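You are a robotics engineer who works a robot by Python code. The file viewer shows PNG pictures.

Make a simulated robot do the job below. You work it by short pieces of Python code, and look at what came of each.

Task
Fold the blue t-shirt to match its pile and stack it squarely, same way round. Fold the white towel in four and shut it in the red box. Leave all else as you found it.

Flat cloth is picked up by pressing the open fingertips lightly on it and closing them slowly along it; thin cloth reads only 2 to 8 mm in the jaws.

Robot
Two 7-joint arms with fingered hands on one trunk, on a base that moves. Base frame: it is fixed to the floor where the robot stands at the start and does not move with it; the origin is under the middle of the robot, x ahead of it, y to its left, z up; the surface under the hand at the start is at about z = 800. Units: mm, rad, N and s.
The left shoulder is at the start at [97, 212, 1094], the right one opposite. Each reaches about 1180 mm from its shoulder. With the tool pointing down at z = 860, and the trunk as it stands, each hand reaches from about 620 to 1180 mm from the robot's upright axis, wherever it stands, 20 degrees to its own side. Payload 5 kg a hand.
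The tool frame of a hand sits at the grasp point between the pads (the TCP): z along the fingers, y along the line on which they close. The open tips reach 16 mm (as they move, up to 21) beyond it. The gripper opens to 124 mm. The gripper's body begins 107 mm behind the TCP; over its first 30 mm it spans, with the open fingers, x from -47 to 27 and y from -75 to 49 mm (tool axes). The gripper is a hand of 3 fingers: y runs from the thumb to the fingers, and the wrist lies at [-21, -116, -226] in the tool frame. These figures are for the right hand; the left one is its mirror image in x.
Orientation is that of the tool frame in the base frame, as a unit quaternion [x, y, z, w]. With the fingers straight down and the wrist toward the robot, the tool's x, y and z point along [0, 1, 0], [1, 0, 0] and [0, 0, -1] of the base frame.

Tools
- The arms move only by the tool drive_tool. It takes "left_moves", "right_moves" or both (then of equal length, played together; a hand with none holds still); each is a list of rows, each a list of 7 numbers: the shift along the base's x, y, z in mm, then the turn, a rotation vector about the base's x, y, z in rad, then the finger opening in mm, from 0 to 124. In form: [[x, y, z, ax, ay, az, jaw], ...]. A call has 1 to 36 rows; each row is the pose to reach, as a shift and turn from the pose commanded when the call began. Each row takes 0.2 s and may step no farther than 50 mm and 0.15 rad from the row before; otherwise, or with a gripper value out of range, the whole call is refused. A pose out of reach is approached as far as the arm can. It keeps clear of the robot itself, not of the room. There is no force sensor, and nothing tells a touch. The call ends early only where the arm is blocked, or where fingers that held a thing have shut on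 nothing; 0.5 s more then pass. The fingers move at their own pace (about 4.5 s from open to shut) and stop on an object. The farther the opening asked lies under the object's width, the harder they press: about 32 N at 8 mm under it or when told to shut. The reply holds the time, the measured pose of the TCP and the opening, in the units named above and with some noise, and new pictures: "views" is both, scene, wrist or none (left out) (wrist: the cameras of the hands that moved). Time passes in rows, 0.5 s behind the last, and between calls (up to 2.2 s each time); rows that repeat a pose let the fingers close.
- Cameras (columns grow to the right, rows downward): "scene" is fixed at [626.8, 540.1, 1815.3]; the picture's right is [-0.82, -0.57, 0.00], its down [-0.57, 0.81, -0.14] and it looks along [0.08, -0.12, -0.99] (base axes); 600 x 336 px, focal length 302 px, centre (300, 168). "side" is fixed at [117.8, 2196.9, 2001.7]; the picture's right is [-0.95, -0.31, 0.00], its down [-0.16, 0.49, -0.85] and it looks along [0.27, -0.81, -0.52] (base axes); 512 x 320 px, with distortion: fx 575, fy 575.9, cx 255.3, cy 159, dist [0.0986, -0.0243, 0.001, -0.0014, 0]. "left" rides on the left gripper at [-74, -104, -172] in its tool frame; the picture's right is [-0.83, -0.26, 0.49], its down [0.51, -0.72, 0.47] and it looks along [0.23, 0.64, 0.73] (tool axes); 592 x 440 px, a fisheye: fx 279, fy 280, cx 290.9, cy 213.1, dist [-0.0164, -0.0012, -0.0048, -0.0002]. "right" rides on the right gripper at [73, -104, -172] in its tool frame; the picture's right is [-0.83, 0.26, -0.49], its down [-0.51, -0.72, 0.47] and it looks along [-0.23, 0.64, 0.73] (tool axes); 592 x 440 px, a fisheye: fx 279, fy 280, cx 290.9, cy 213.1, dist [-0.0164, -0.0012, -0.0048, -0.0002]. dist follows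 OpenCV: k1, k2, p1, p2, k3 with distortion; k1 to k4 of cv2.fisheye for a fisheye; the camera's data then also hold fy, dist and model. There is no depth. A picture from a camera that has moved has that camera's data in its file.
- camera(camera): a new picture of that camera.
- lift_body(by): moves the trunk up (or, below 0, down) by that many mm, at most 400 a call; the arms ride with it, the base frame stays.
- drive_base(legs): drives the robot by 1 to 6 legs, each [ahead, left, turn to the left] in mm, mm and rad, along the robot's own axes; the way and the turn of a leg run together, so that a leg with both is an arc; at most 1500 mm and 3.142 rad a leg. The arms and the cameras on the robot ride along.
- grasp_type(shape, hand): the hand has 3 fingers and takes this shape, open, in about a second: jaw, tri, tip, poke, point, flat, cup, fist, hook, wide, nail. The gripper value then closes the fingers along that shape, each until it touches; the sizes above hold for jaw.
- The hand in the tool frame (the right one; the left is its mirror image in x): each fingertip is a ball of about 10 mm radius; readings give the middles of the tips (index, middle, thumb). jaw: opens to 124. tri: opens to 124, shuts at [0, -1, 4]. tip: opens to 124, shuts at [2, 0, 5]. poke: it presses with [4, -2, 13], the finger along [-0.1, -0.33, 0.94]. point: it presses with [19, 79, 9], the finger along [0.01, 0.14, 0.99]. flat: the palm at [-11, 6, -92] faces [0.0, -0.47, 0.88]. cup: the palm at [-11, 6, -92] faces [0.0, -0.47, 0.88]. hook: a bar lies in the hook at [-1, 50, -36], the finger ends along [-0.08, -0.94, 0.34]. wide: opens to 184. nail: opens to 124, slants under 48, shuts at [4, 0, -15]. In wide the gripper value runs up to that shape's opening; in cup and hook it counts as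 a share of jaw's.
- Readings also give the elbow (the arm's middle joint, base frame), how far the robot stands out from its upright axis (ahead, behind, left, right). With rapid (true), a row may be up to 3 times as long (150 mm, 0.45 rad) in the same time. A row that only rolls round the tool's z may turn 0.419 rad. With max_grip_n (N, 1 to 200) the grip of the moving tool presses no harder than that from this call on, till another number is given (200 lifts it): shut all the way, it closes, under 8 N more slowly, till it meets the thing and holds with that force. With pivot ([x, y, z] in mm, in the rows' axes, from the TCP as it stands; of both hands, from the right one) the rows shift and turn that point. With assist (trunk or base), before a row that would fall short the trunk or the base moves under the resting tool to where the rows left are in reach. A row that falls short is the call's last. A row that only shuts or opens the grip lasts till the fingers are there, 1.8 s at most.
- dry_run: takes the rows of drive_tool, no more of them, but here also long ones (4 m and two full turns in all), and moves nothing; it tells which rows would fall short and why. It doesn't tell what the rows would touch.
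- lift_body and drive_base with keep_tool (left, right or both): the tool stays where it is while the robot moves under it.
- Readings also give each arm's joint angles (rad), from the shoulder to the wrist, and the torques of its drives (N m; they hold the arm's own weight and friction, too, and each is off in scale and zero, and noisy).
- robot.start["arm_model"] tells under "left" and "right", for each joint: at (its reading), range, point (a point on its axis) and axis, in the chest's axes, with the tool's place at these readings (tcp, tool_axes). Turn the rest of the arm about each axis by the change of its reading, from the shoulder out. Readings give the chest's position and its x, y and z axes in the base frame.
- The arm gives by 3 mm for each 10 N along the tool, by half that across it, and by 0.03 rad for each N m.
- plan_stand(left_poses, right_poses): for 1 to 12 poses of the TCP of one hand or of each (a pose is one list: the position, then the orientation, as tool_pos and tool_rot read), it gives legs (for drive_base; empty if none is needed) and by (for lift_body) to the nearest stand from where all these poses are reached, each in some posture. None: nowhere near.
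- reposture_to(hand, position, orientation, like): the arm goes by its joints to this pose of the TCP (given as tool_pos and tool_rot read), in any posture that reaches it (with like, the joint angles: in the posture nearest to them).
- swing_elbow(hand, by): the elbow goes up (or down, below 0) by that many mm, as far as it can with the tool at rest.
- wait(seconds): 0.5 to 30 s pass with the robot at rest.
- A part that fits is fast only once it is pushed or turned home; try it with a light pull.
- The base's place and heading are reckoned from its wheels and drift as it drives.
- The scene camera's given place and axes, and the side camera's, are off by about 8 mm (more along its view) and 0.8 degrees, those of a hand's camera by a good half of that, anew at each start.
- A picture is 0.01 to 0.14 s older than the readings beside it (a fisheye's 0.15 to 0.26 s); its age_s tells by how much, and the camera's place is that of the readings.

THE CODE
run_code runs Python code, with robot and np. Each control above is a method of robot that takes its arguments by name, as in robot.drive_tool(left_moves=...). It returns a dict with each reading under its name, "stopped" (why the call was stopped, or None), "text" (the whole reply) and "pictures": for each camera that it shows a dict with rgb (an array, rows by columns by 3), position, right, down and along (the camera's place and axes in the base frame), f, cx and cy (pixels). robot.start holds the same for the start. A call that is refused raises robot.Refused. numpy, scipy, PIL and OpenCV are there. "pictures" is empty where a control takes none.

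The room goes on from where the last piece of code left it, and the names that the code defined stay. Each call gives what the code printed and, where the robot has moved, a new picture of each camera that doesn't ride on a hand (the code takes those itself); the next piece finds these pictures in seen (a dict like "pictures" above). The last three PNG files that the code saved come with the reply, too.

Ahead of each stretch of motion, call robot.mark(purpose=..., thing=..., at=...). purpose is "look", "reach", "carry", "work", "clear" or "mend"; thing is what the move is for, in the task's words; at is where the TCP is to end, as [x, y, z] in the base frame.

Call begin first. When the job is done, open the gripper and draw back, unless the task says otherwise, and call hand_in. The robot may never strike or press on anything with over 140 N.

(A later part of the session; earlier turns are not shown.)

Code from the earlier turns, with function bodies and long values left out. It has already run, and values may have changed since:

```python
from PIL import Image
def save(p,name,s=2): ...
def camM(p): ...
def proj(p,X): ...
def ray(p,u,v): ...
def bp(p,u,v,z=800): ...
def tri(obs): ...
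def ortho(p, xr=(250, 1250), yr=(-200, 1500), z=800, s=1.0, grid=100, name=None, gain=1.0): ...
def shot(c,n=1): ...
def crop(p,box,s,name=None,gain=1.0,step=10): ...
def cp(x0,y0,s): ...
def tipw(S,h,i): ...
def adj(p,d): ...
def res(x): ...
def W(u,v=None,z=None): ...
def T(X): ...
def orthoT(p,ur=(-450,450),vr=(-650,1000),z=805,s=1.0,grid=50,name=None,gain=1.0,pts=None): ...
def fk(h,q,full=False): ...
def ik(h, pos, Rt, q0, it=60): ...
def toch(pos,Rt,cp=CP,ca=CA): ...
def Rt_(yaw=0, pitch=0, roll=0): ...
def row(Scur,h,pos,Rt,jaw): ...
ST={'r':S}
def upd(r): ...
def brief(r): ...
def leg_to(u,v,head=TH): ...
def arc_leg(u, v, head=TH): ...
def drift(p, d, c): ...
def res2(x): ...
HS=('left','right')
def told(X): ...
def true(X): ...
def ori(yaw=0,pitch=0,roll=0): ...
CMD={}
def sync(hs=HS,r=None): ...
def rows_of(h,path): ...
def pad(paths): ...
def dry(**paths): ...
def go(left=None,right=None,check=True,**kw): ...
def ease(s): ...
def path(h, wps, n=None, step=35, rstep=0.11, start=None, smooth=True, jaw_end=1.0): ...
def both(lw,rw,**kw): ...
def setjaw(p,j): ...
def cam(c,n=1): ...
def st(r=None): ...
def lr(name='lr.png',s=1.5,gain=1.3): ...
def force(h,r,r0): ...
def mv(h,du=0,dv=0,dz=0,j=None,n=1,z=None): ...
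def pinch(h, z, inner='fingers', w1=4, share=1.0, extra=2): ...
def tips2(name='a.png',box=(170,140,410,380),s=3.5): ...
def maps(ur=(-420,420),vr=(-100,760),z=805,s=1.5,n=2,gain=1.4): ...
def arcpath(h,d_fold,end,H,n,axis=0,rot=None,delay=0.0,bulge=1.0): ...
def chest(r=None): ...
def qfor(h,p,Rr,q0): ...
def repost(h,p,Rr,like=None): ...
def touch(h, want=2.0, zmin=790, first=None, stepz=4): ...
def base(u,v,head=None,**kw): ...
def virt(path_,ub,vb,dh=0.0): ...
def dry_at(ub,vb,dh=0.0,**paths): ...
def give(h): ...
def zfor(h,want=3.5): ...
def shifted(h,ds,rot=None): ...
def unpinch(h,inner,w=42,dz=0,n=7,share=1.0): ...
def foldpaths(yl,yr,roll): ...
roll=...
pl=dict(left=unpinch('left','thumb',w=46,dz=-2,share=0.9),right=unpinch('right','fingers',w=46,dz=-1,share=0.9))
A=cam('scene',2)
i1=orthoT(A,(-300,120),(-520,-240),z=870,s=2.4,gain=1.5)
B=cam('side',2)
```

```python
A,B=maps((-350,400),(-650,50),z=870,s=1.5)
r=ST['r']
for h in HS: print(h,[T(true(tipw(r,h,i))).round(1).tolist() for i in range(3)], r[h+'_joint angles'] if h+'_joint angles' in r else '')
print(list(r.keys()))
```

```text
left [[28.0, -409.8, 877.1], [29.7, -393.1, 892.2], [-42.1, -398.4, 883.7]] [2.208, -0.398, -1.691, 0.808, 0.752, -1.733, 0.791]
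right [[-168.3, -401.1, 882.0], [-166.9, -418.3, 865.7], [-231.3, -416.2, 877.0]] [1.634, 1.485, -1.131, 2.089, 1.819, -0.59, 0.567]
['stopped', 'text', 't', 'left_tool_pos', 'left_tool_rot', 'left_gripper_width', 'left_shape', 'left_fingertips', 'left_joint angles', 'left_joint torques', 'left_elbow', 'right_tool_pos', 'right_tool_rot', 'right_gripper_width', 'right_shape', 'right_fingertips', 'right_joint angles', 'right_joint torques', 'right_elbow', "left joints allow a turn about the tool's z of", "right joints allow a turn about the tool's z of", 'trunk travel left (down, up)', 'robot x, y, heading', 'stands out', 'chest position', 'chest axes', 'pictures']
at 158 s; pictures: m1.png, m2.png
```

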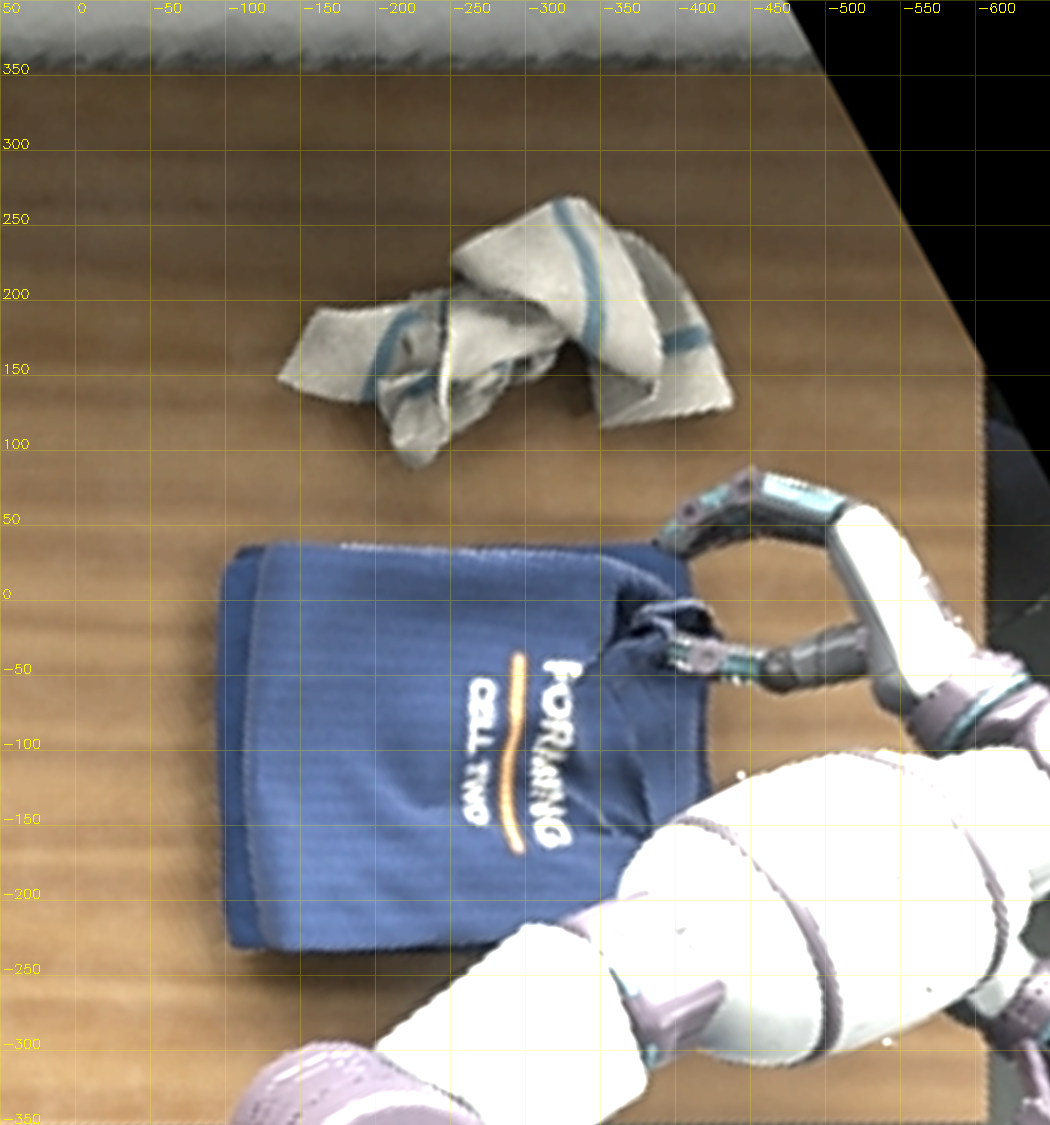

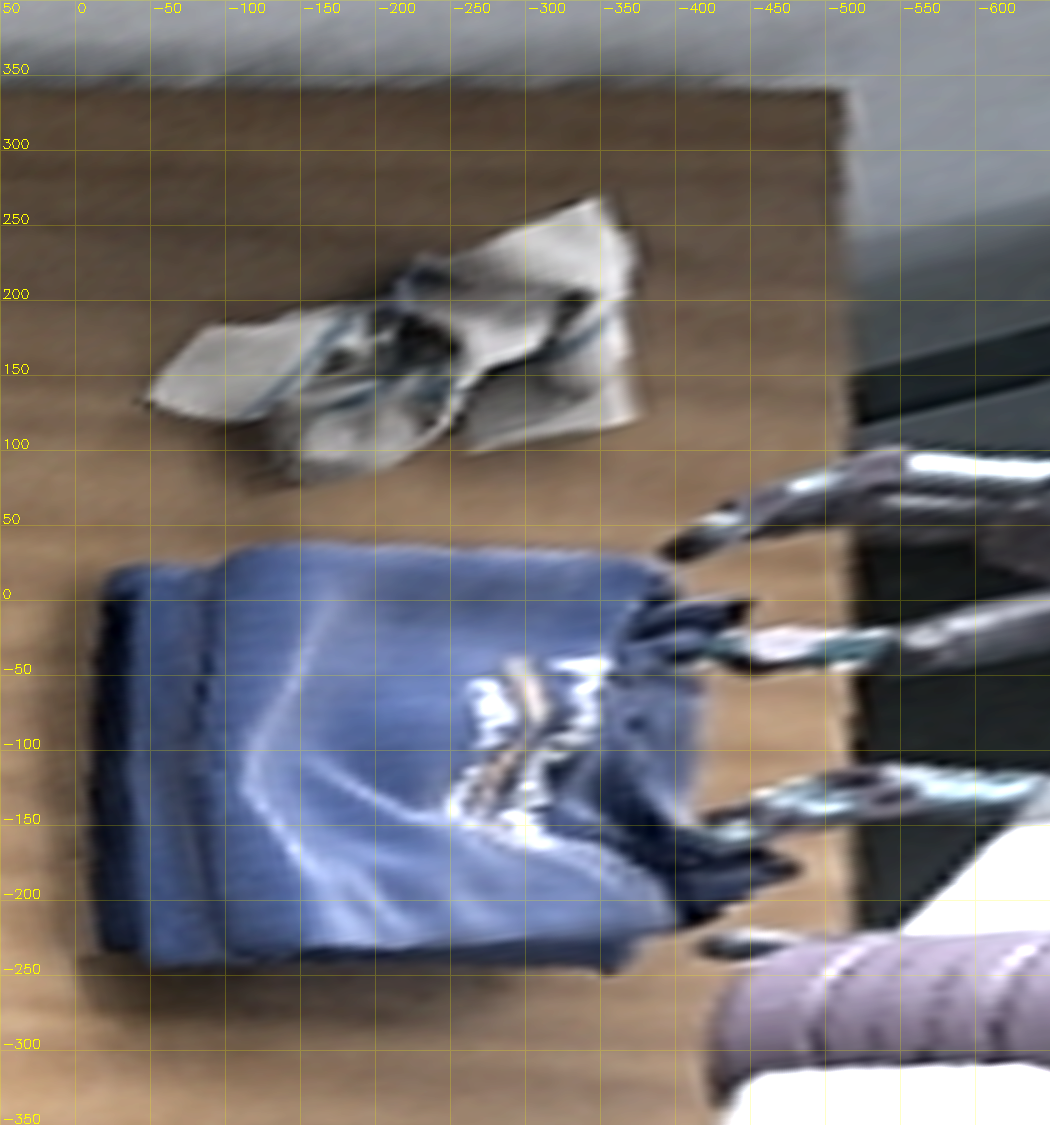

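```python
a=cam('left',3);b=cam('right',3)
crop(a,(230,180,530,440),4,'a.png',gain=1.6)
crop(b,(80,100,380,370),4,'b.png',gain=1.4)
B=cam('side',3)
c=proj(B,W(-100,-300,860)).astype(int); print(c)
crop(B,(c[0]-50,c[1]-35,c[0]+50,c[1]+35),10,'c.png',gain=1.4)
```

```text
[275 135]
at 158 s; pictures: a.png, b.png, c.png
```

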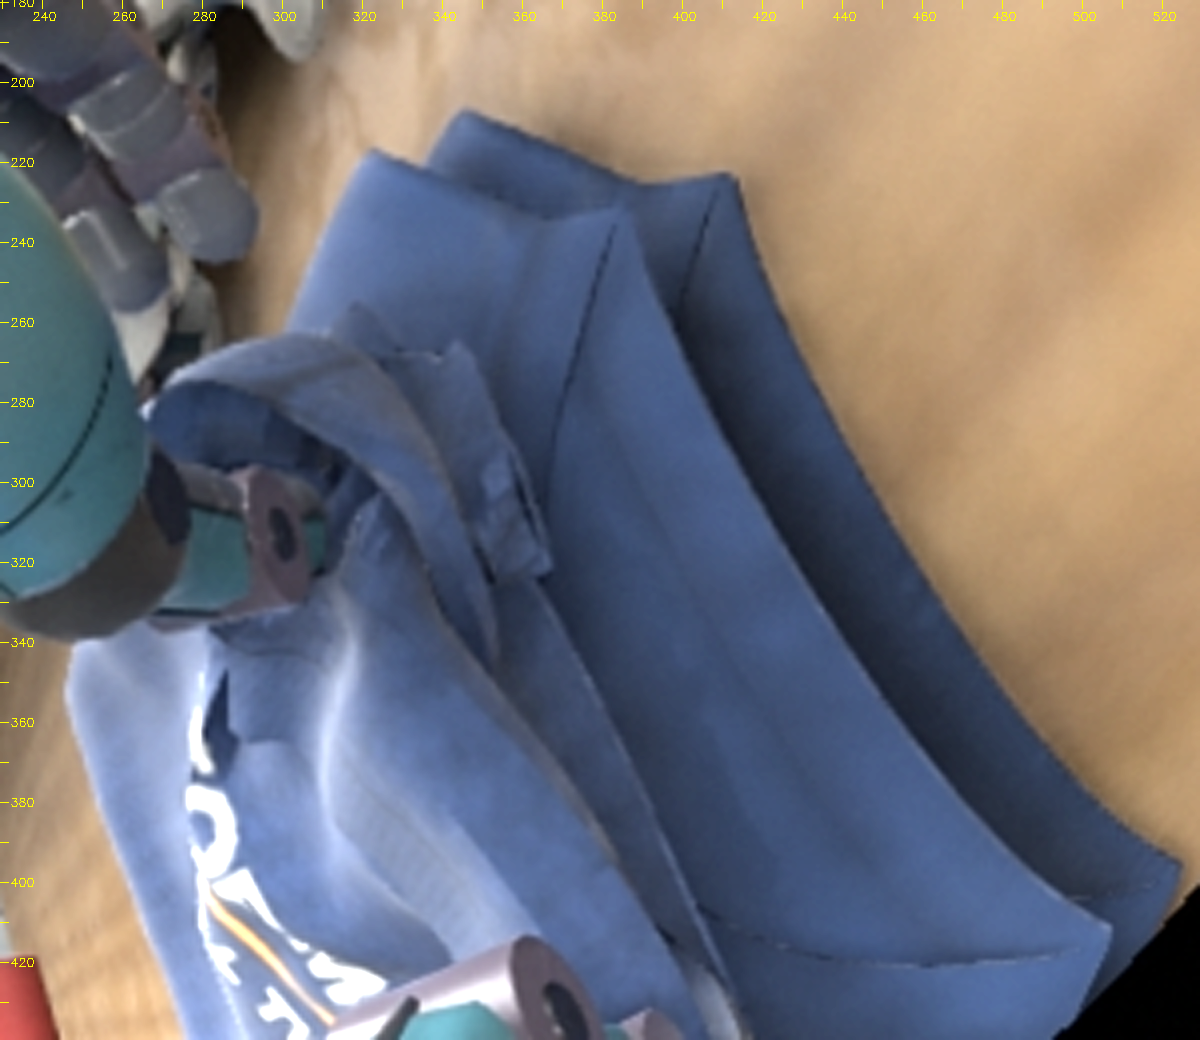

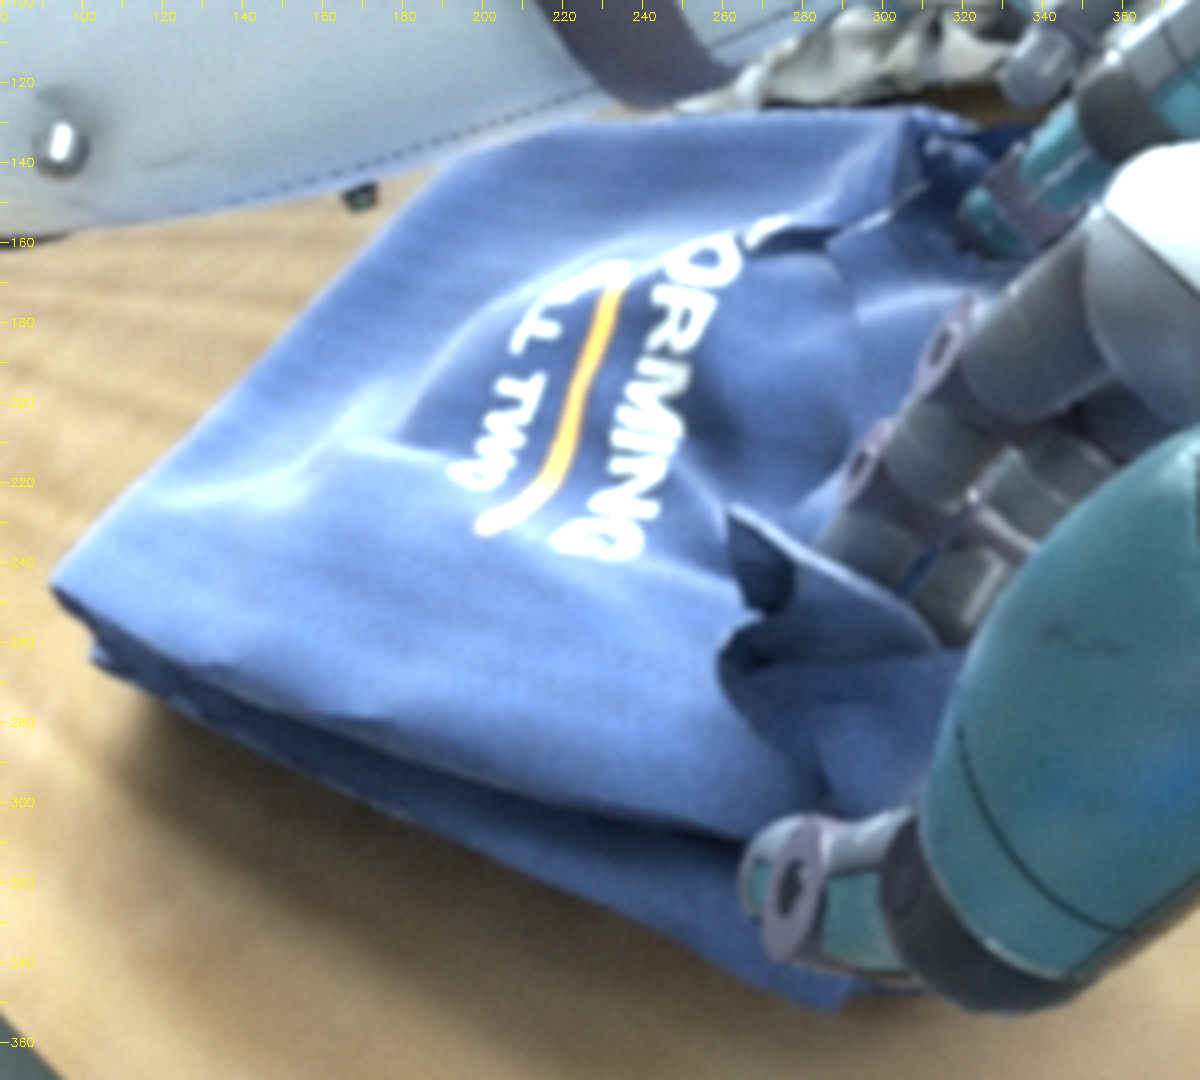

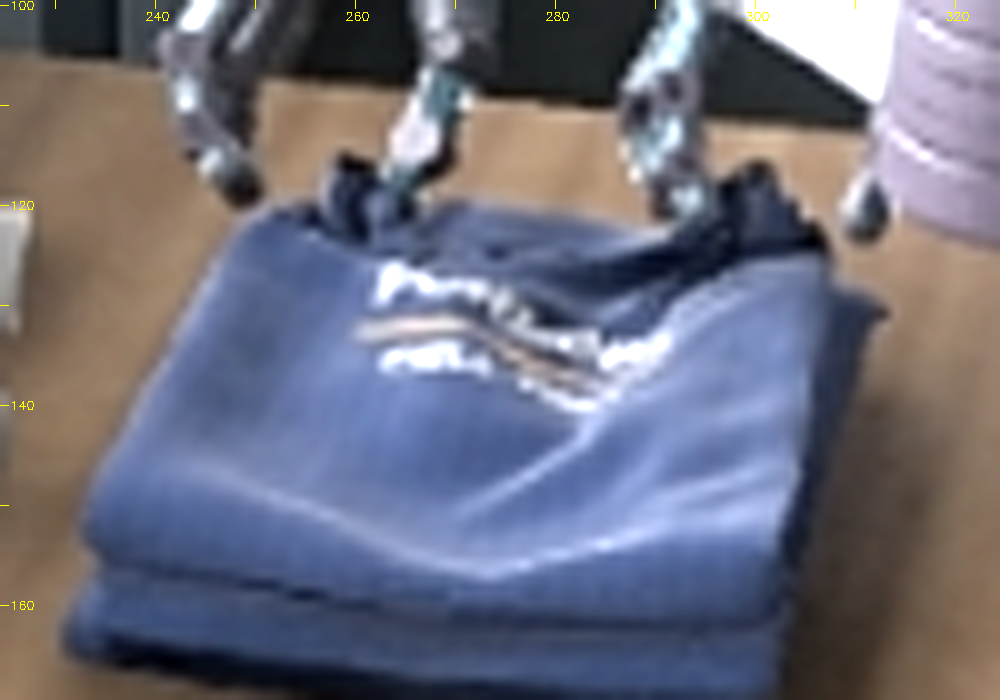

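```python
robot.mark(purpose='work',thing='blue t-shirt',at=W(20,-462,872).tolist())
pl=CMD['left'][0]; pr=CMD['right'][0]
P=both([(pl+[8,-26,-5],ori(-0.1,0,0.68),46),(pl+[24,-58,-14],ori(-0.1,0,0.58),46)],
       [(pr+[-7,-26,-2],ori(0.1,0,0.68),46),(pr+[-20,-56,-8],ori(0.1,0,0.58),46)],step=12)
print(len(P['left']))
go(**P); st()
a,b=lr()
A,B=maps((-350,150),(-650,50),z=860,s=1.5)
```

```text
7
DRY: ['left hand would fall short: row 2, 3, 4, 5, 6, 7 (row 2: joint 2 at its end (1 is at the shoulder); short by 9.0 mm and 0.017 rad; no clear posture reaches the last pose from here; it does with the base 100.0 mm ahead and 0.0 to the left; it does with the tool turned by [0.0, -0.227, -0.14] rad about the base axes; with assist the robot looks for a place from which the rows are in reach)']
Traceback (most recent call last):
  File "code72", line 6, in <module>
    go(**P); st()
    ~~^^^^^
  File "code13", line 31, in go
    if check and not dry(**paths): raise RuntimeError('dry run failed')
                                   ^^^^^^^^^^^^^^^^^^^^^^^^^^^^^^^^^^^^
RuntimeError: dry run failed
at 158 s; pictures: scene, side
```

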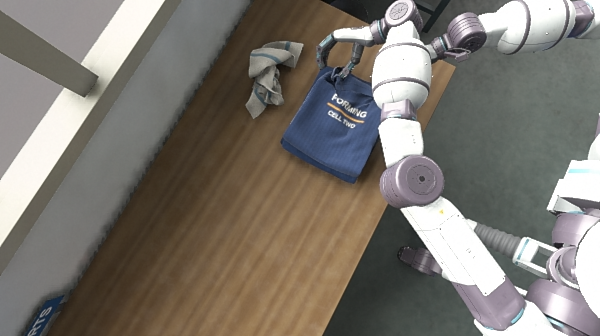

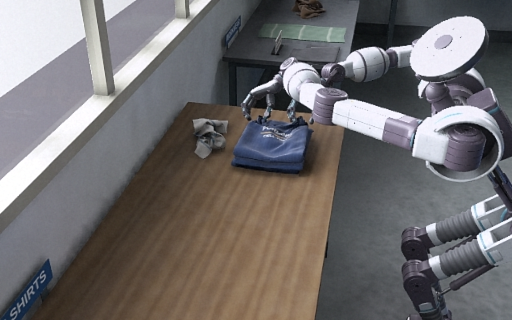

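```python
for r1,r2,y2 in [(0.6,0.42,-0.1),(0.58,0.38,-0.15),(0.55,0.3,-0.2),(0.55,0.3,-0.1)]:
    P=both([(pl+[8,-26,-5],ori((y2-0.1)/2,0,r1),46),(pl+[24,-58,-14],ori(y2,0,r2),46)],
       [(pr+[-7,-26,-2],ori(0.1,0,0.62),46),(pr+[-20,-56,-8],ori(0.1,0,0.45),46)],step=12)
    print(r1,r2,y2,dry(**P))
```

```text
DRY: ['left hand would fall short: row 5, 6, 7 (row 5: joint 2 at its end (1 is at the shoulder); short by 9.0 mm and 0.035 rad; the last pose is in reach with the trunk moved by -50.0 mm; with assist the robot looks for a place from which the rows are in reach)']
0.6 0.42 -0.1 False
0.58 0.38 -0.15 True
0.55 0.3 -0.2 True
0.55 0.3 -0.1 True
at 158 s; pictures: scene, side
```

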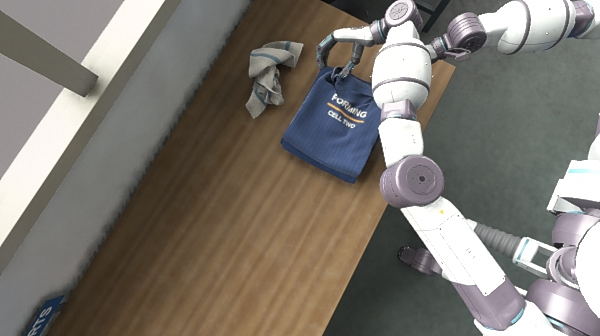

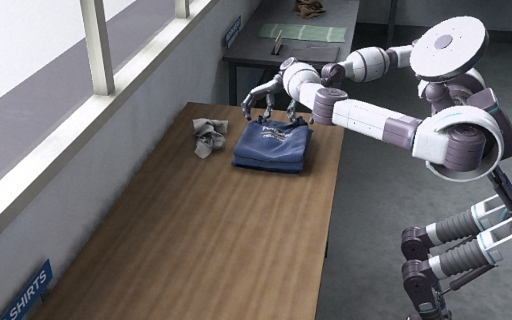

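```python
P=both([(pl+[8,-26,-5],ori(-0.1,0,0.55),46),(pl+[24,-58,-14],ori(-0.1,0,0.3),46)],
       [(pr+[-7,-26,-2],ori(0.1,0,0.6),46),(pr+[-20,-56,-8],ori(0.1,0,0.4),46)],step=12)
go(**P); st()
a,b=lr()
A,B=maps((-350,150),(-650,50),z=860,s=1.5)
```

```text
t 160.8 
  left at [  21.1 -462.   871.9] cmd [  20.8 -461.9  872. ] w 45.2 tq [41.61, -0.88, 12.49, -0.09, -1.33, 0.23, 0.18] tips [[-8.5, 32.9, 5.0], [14.7, 32.2, 4.6], [0.0, -33.4, 3.9]]
  right at [-219.5 -469.9  871.7] cmd [-218.8 -469.9  871. ] w 44.8 tq [15.16, 14.54, 19.29, -0.84, -0.04, 1.24, 0.01] tips [[9.1, 32.0, 5.1], [-14.8, 33.2, 5.7], [-0.7, -32.2, 3.0]]
at 161 s; pictures: scene, side, lr.png, m1.png, m2.png
```

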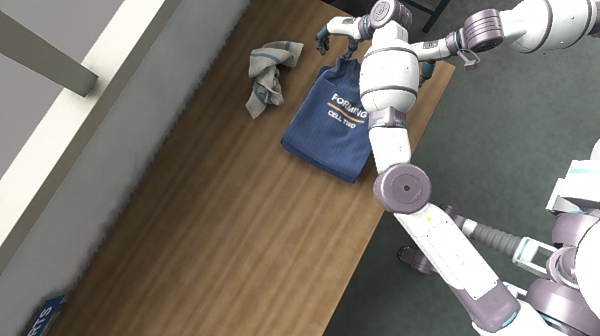

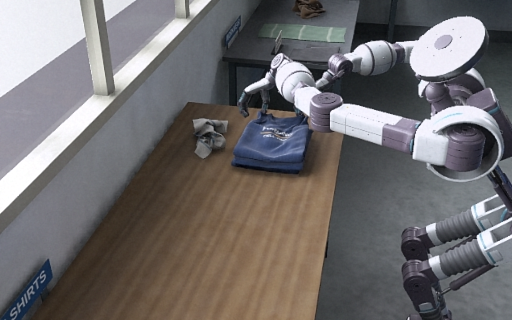

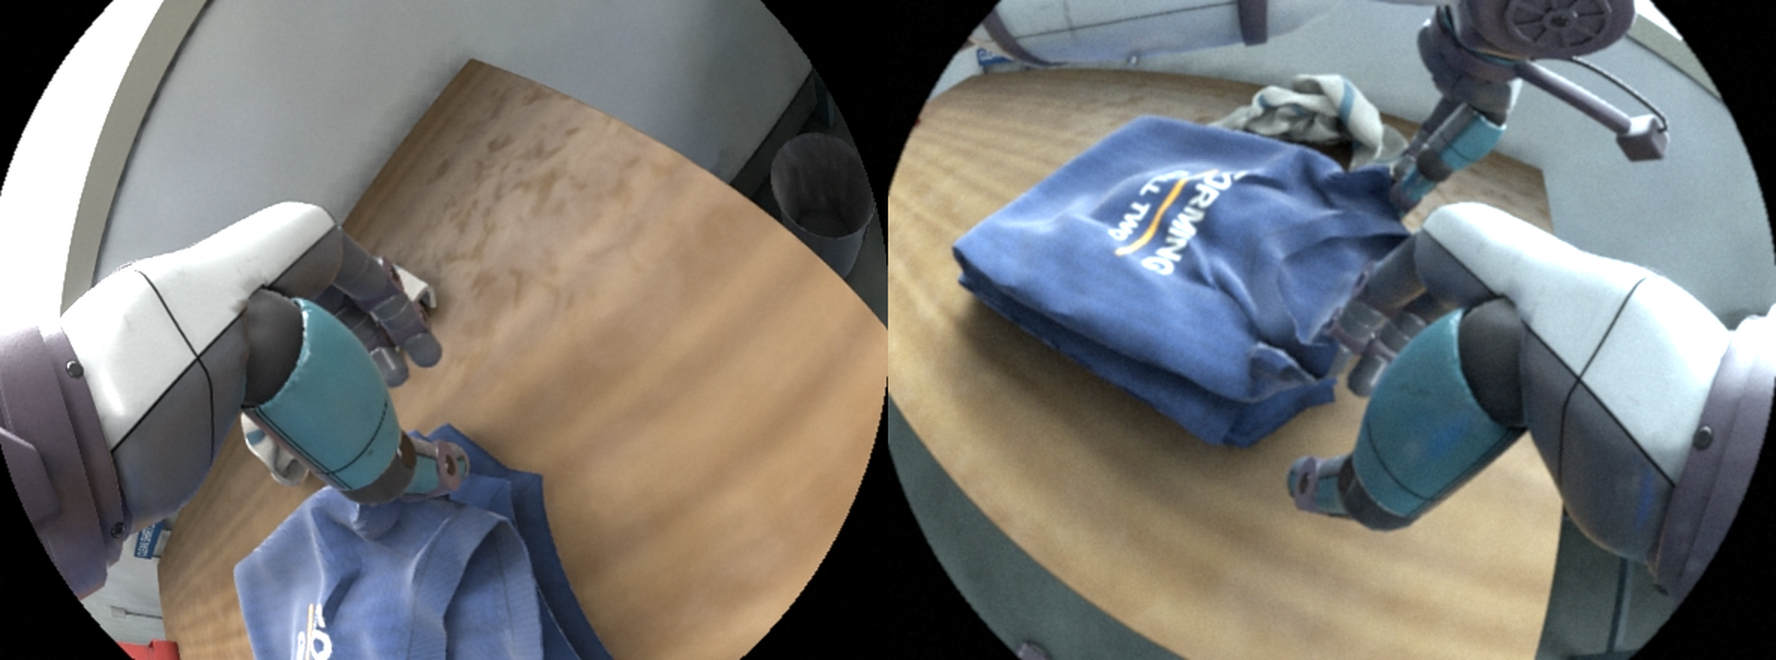

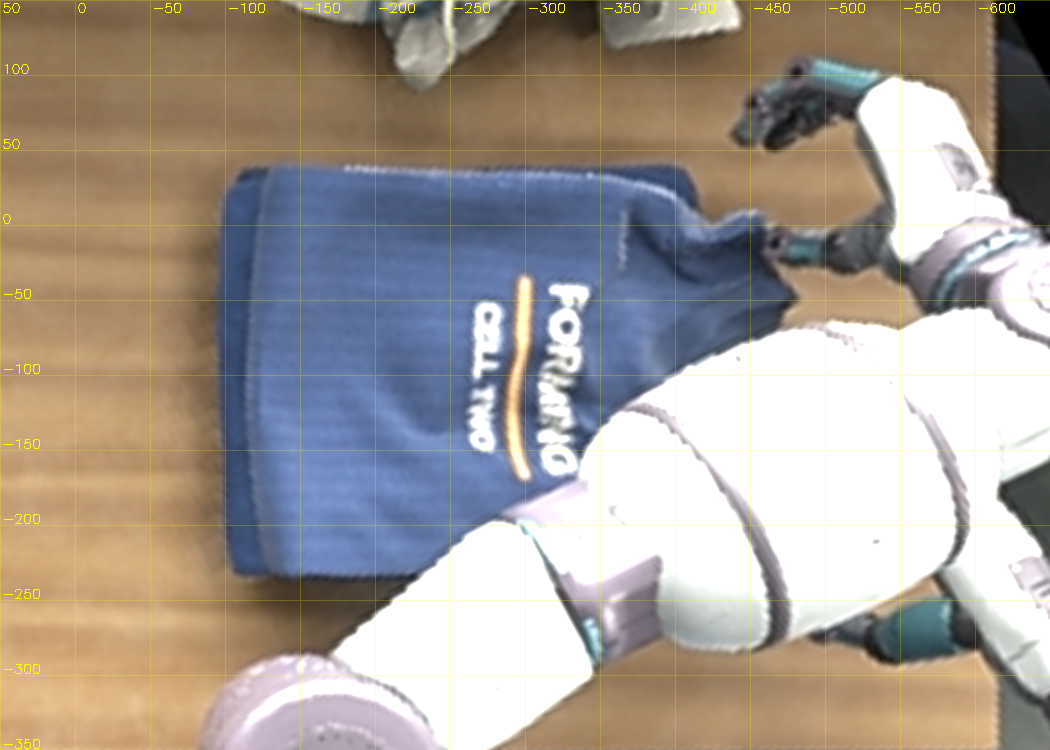

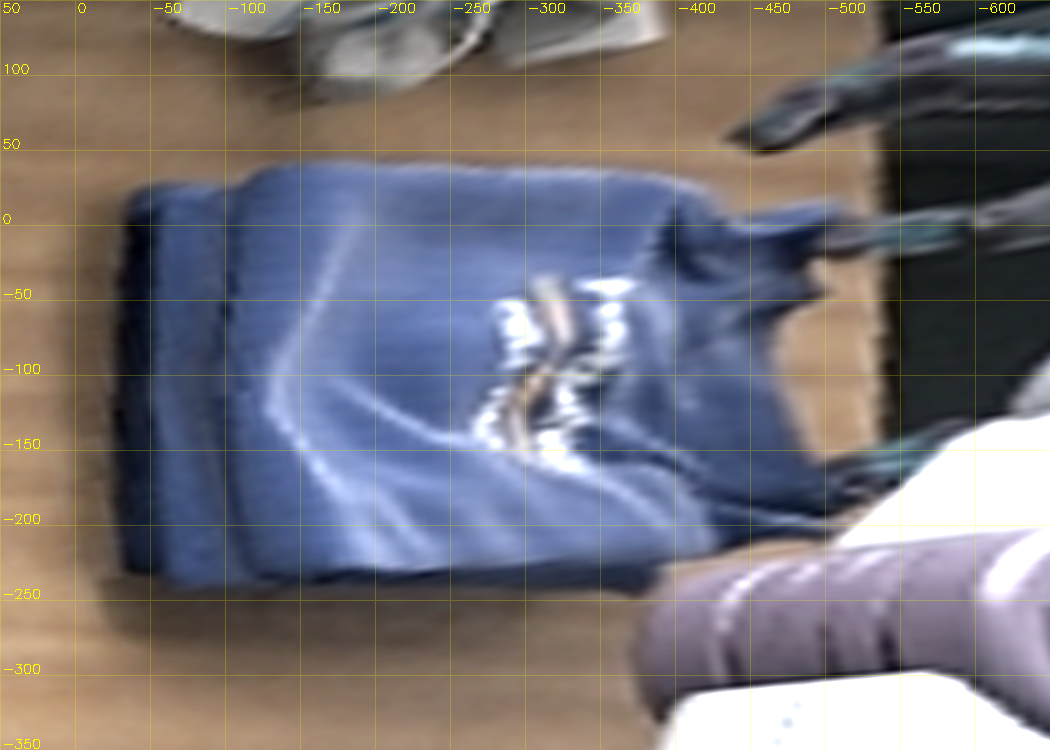

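```python
a=cam('left',3);b=cam('right',3)
crop(a,(140,250,420,440),4,'a.png',gain=1.6)
crop(b,(160,70,400,320),4,'b.png',gain=1.4)
B=cam('side',3)
c=proj(B,W(-100,-330,860)).astype(int); print(c)
crop(B,(c[0]-50,c[1]-35,c[0]+50,c[1]+35),10,'c.png',gain=1.4)
r=ST['r']
for h in HS: print(h,[T(true(tipw(r,h,i))).round(1).tolist() for i in range(3)], r[h+'_joint angles'])
```

```text
[276 132]
left [[53.2, -471.7, 864.5], [54.7, -449.7, 871.8], [-12.0, -457.6, 868.3]] [2.162, -0.349, -1.511, 0.794, 0.808, -1.496, 0.956]
right [[-188.6, -456.4, 870.5], [-185.4, -478.0, 860.6], [-251.6, -472.5, 868.7]] [1.665, 1.545, -1.093, 2.168, 1.487, -0.792, 0.682]
at 161 s; pictures: a.png, b.png, c.png
```

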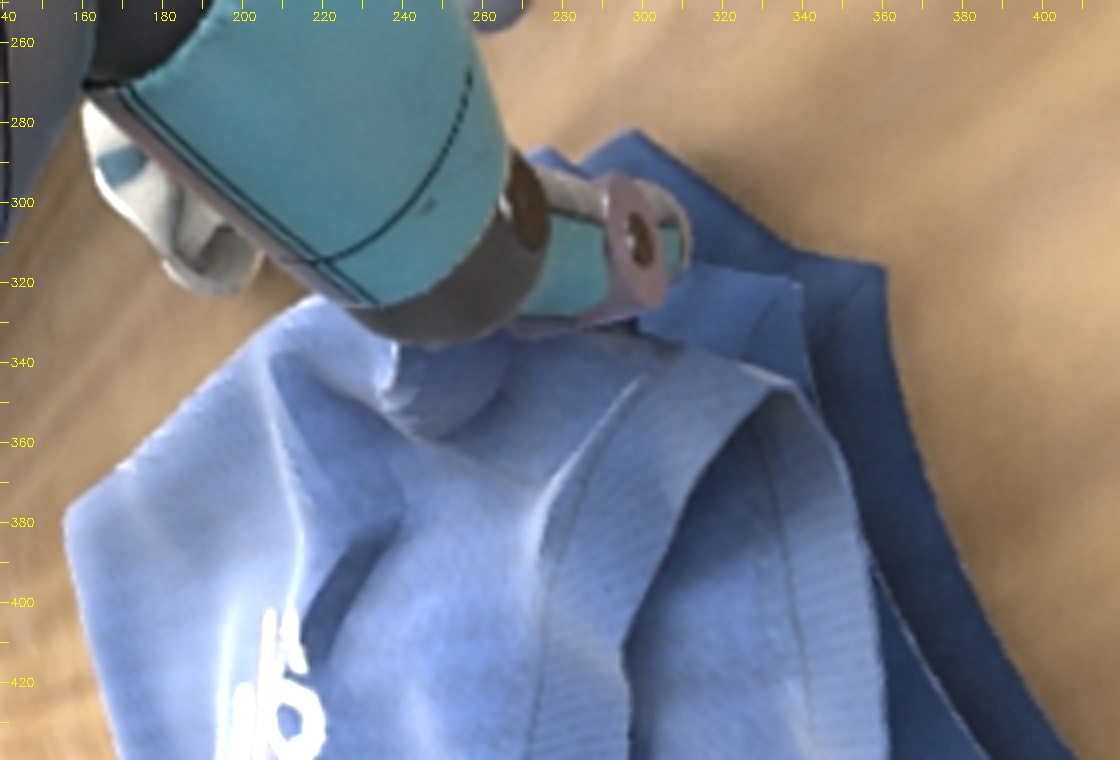

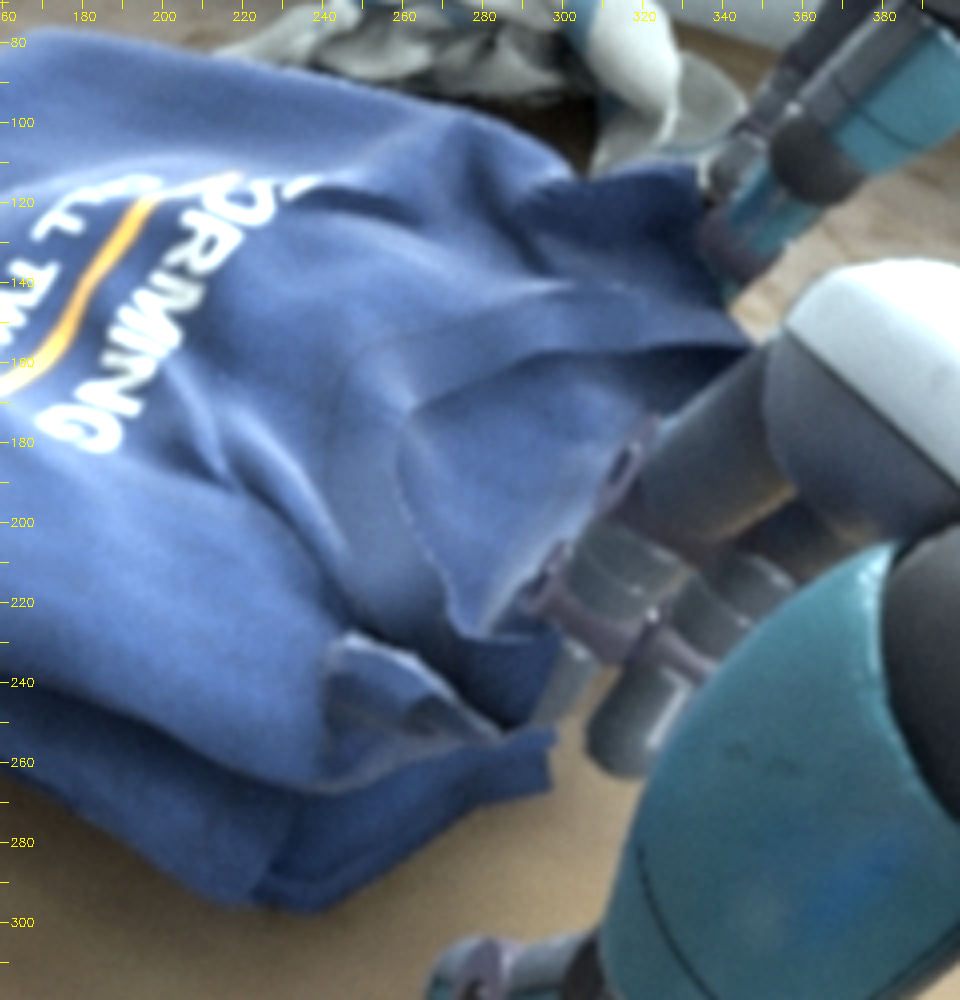

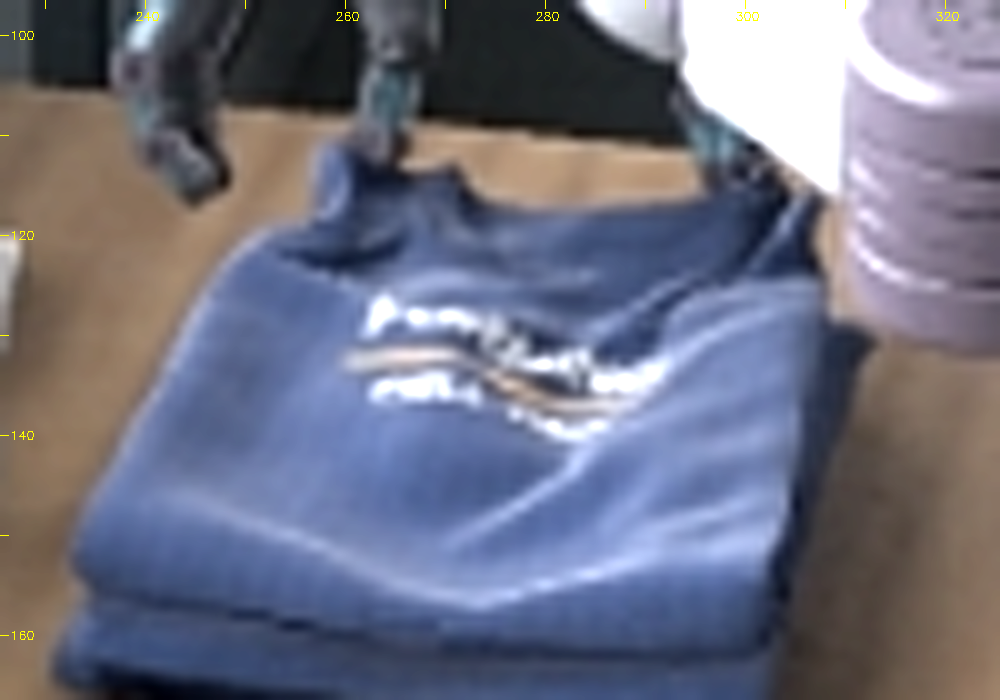

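```python
pl=CMD['left'][0]; pr=CMD['right'][0]
robot.mark(purpose='work',thing='blue t-shirt',at=W(pl+[72,18,12]).tolist())
P=both([(pl+[22,14,-3],ori(-0.1,0,0.3),46),(pl+[56,18,-7],ori(-0.1,0,0.25),46),(pl+[72,18,12],ori(-0.1,0,0.25),46)],
       [(pr+[-20,18,-3],ori(0.1,0,0.35),46),(pr+[-55,26,-7],ori(0.1,0,0.3),46),(pr+[-72,26,12],ori(0.1,0,0.3),46)],step=13)
print(len(P['left']))
go(**P); st()
a,b=lr()
A,B=maps((-350,150),(-650,50),z=860,s=1.5)
```

```text
9
DRY: ['left hand would fall short: row 9 (row 9: joint 2 at its end (1 is at the shoulder); short by 6.0 mm and 0.0 rad; the last pose is in reach with the trunk moved by -50.0 mm; with assist the robot looks for a place from which the rows are in reach)']
Traceback (most recent call last):
  File "code76", line 6, in <module>
    go(**P); st()
    ~~^^^^^
  File "code13", line 31, in go
    if check and not dry(**paths): raise RuntimeError('dry run failed')
                                   ^^^^^^^^^^^^^^^^^^^^^^^^^^^^^^^^^^^^
RuntimeError: dry run failed
at 161 s; pictures: scene, side
```

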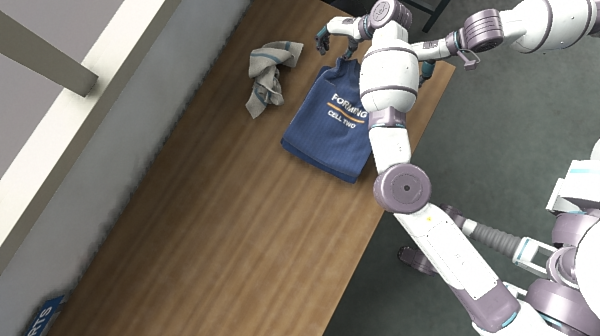

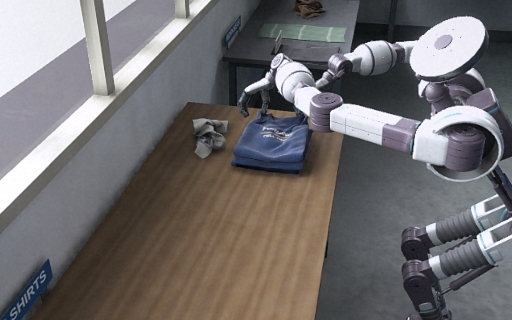

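```python
P=both([(pl+[22,14,-3],ori(-0.1,0,0.25),46),(pl+[56,18,-7],ori(-0.1,0.04,0.15),46),(pl+[70,20,12],ori(-0.1,0.08,0.1),46)],
       [(pr+[-20,18,-3],ori(0.1,0,0.35),46),(pr+[-55,26,-7],ori(0.1,0,0.25),46),(pr+[-70,26,12],ori(0.1,0,0.2),46)],step=13)
print(len(P['left']))
go(**P); st()
a,b=lr()
A,B=maps((-350,150),(-650,50),z=860,s=1.5)
```

```text
9
t 163.0 
  left at [  91.  -442.3  883.7] cmd [  90.8 -441.9  884. ] w 45.2 tq [45.24, -0.84, 13.0, 2.46, -1.18, 0.6, 0.43] tips [[-8.5, 32.9, 5.0], [14.7, 32.2, 4.6], [0.0, -33.4, 3.9]]
  right at [-289.8 -443.4  883.5] cmd [-288.8 -443.9  883. ] w 44.8 tq [12.45, 13.76, 16.7, -2.23, -0.52, 1.01, 0.11] tips [[9.1, 32.0, 5.1], [-14.8, 33.2, 5.7], [-0.7, -32.2, 3.0]]
at 164 s; pictures: scene, side, lr.png, m1.png, m2.png
```

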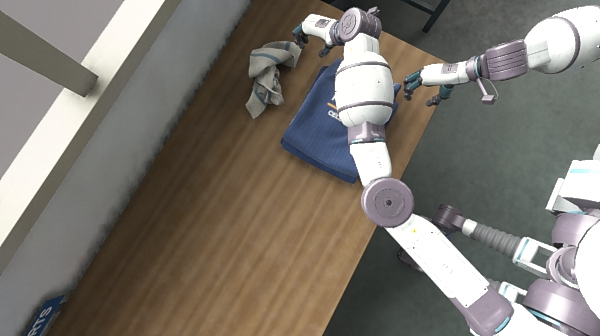

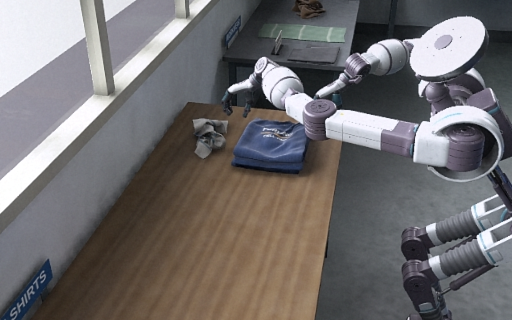

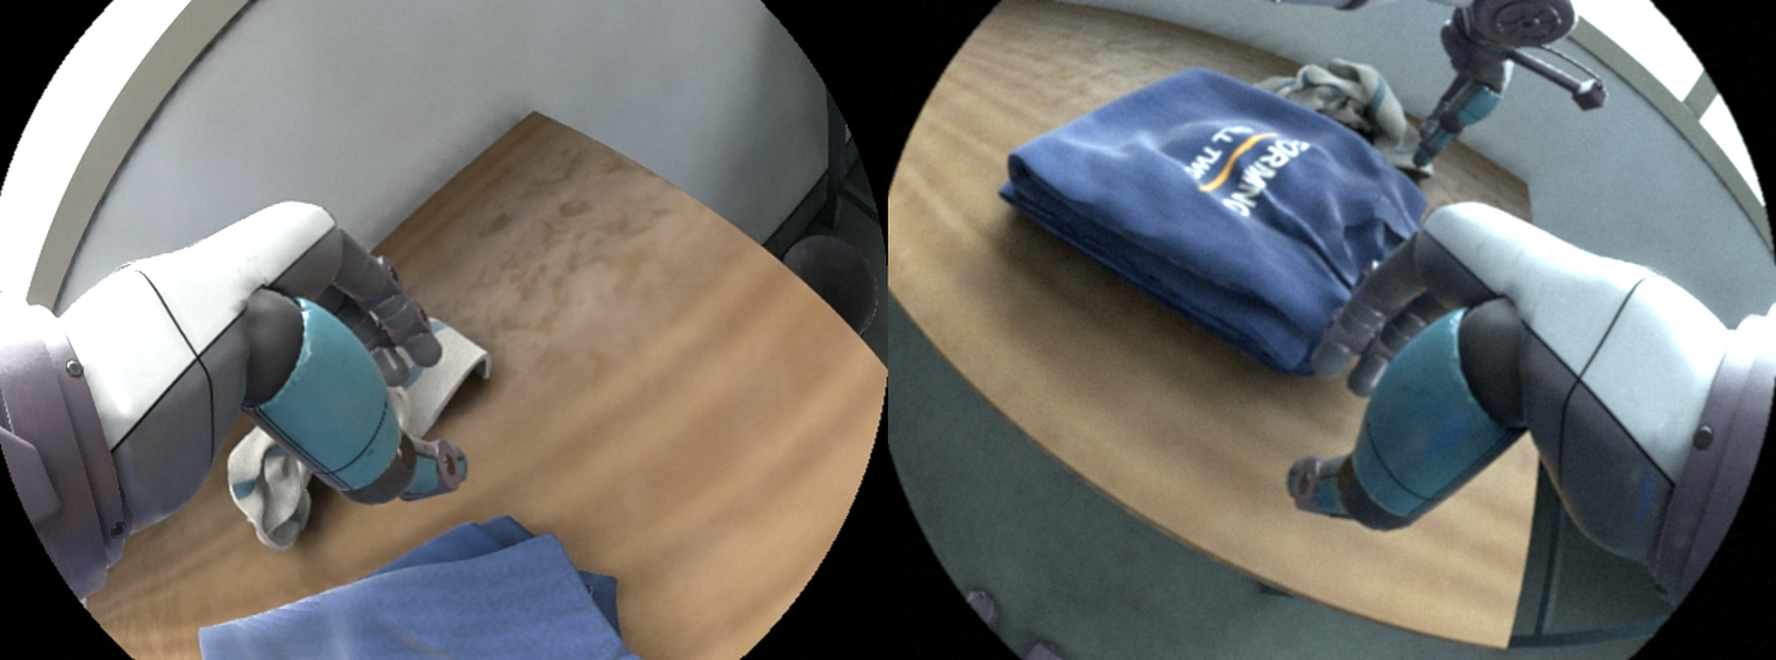

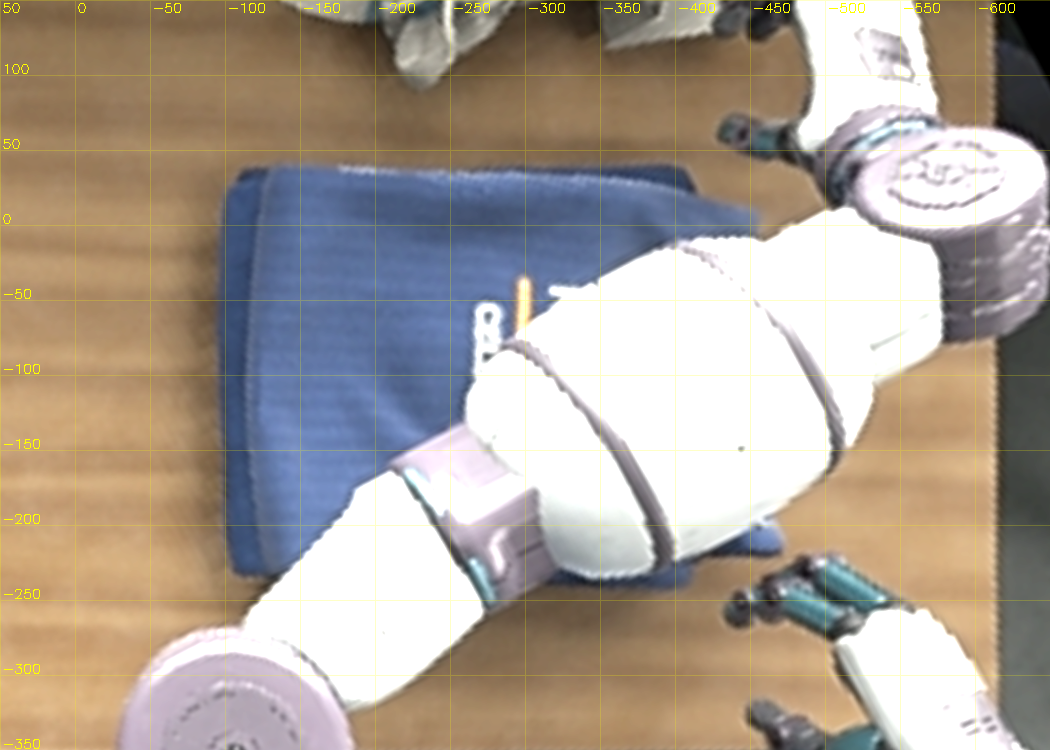

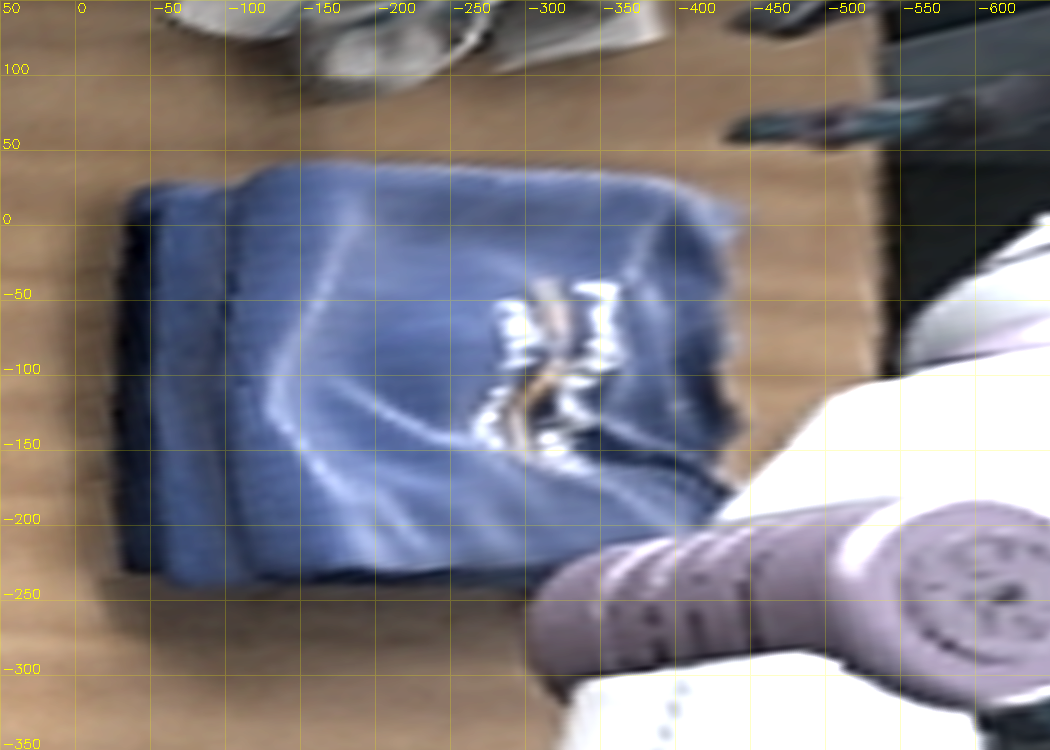

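```python
a0=cam('left',3);b0=cam('right',3);A0=cam('scene',3);B0=cam('side',3)
crop(b0,(60,30,380,270),4,'b.png',gain=1.7)
for pl_,pr_ in [(-0.7,0.7),(-0.5,0.5),(-0.4,0.35)]:
    P=both([((95,-400,950),ori(-0.1,0,0.05),46),((60,-170,950),ori(0,pl_,0),50),((35,-170,875),ori(0,pl_,0),50),((35,-130,885),ori(0,pl_,0),50)],
       [((-290,-400,940),ori(0.1,0.1,0.1),46),((-265,-170,940),ori(0,pr_,0),50),((-230,-170,870),ori(0,pr_,0),50),((-230,-130,880),ori(0,pr_,0),50)])
    print(pl_,pr_,len(P['left']),dry(**P))
```

```text
DRY: ['right hand would fall short: row 4, 5, 6, 7, 8, 9, 10, 11, 12, 13, 14, 15, 16 (row 4: joint 4 at its end (1 is at the shoulder); short by 23.0 mm and 0.052 rad; another posture of the arm reaches the last pose; with assist the robot looks for a place from which the rows are in reach)']
-0.7 0.7 16 False
DRY: ['right hand would fall short: row 4, 5, 6, 7, 8, 9, 10, 11, 12, 13, 14, 15, 16 (row 4: joint 4 at its end (1 is at the shoulder); short by 20.0 mm and 0.035 rad; another posture of the arm reaches the last pose; with assist the robot looks for a place from which the rows are in reach)']
-0.5 0.5 16 False
DRY: ['right hand would fall short: row 4, 5, 6, 7, 8, 9, 10, 11, 12, 13, 14, 15, 16 (row 4: joint 4 at its end (1 is at the shoulder); short by 17.0 mm and 0.035 rad; the last pose is in reach with the trunk moved by 50.0 mm; with assist the robot looks for a place from which the rows are in reach)']
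-0.4 0.35 16 False
at 164 s; pictures: scene, side, b.png
```

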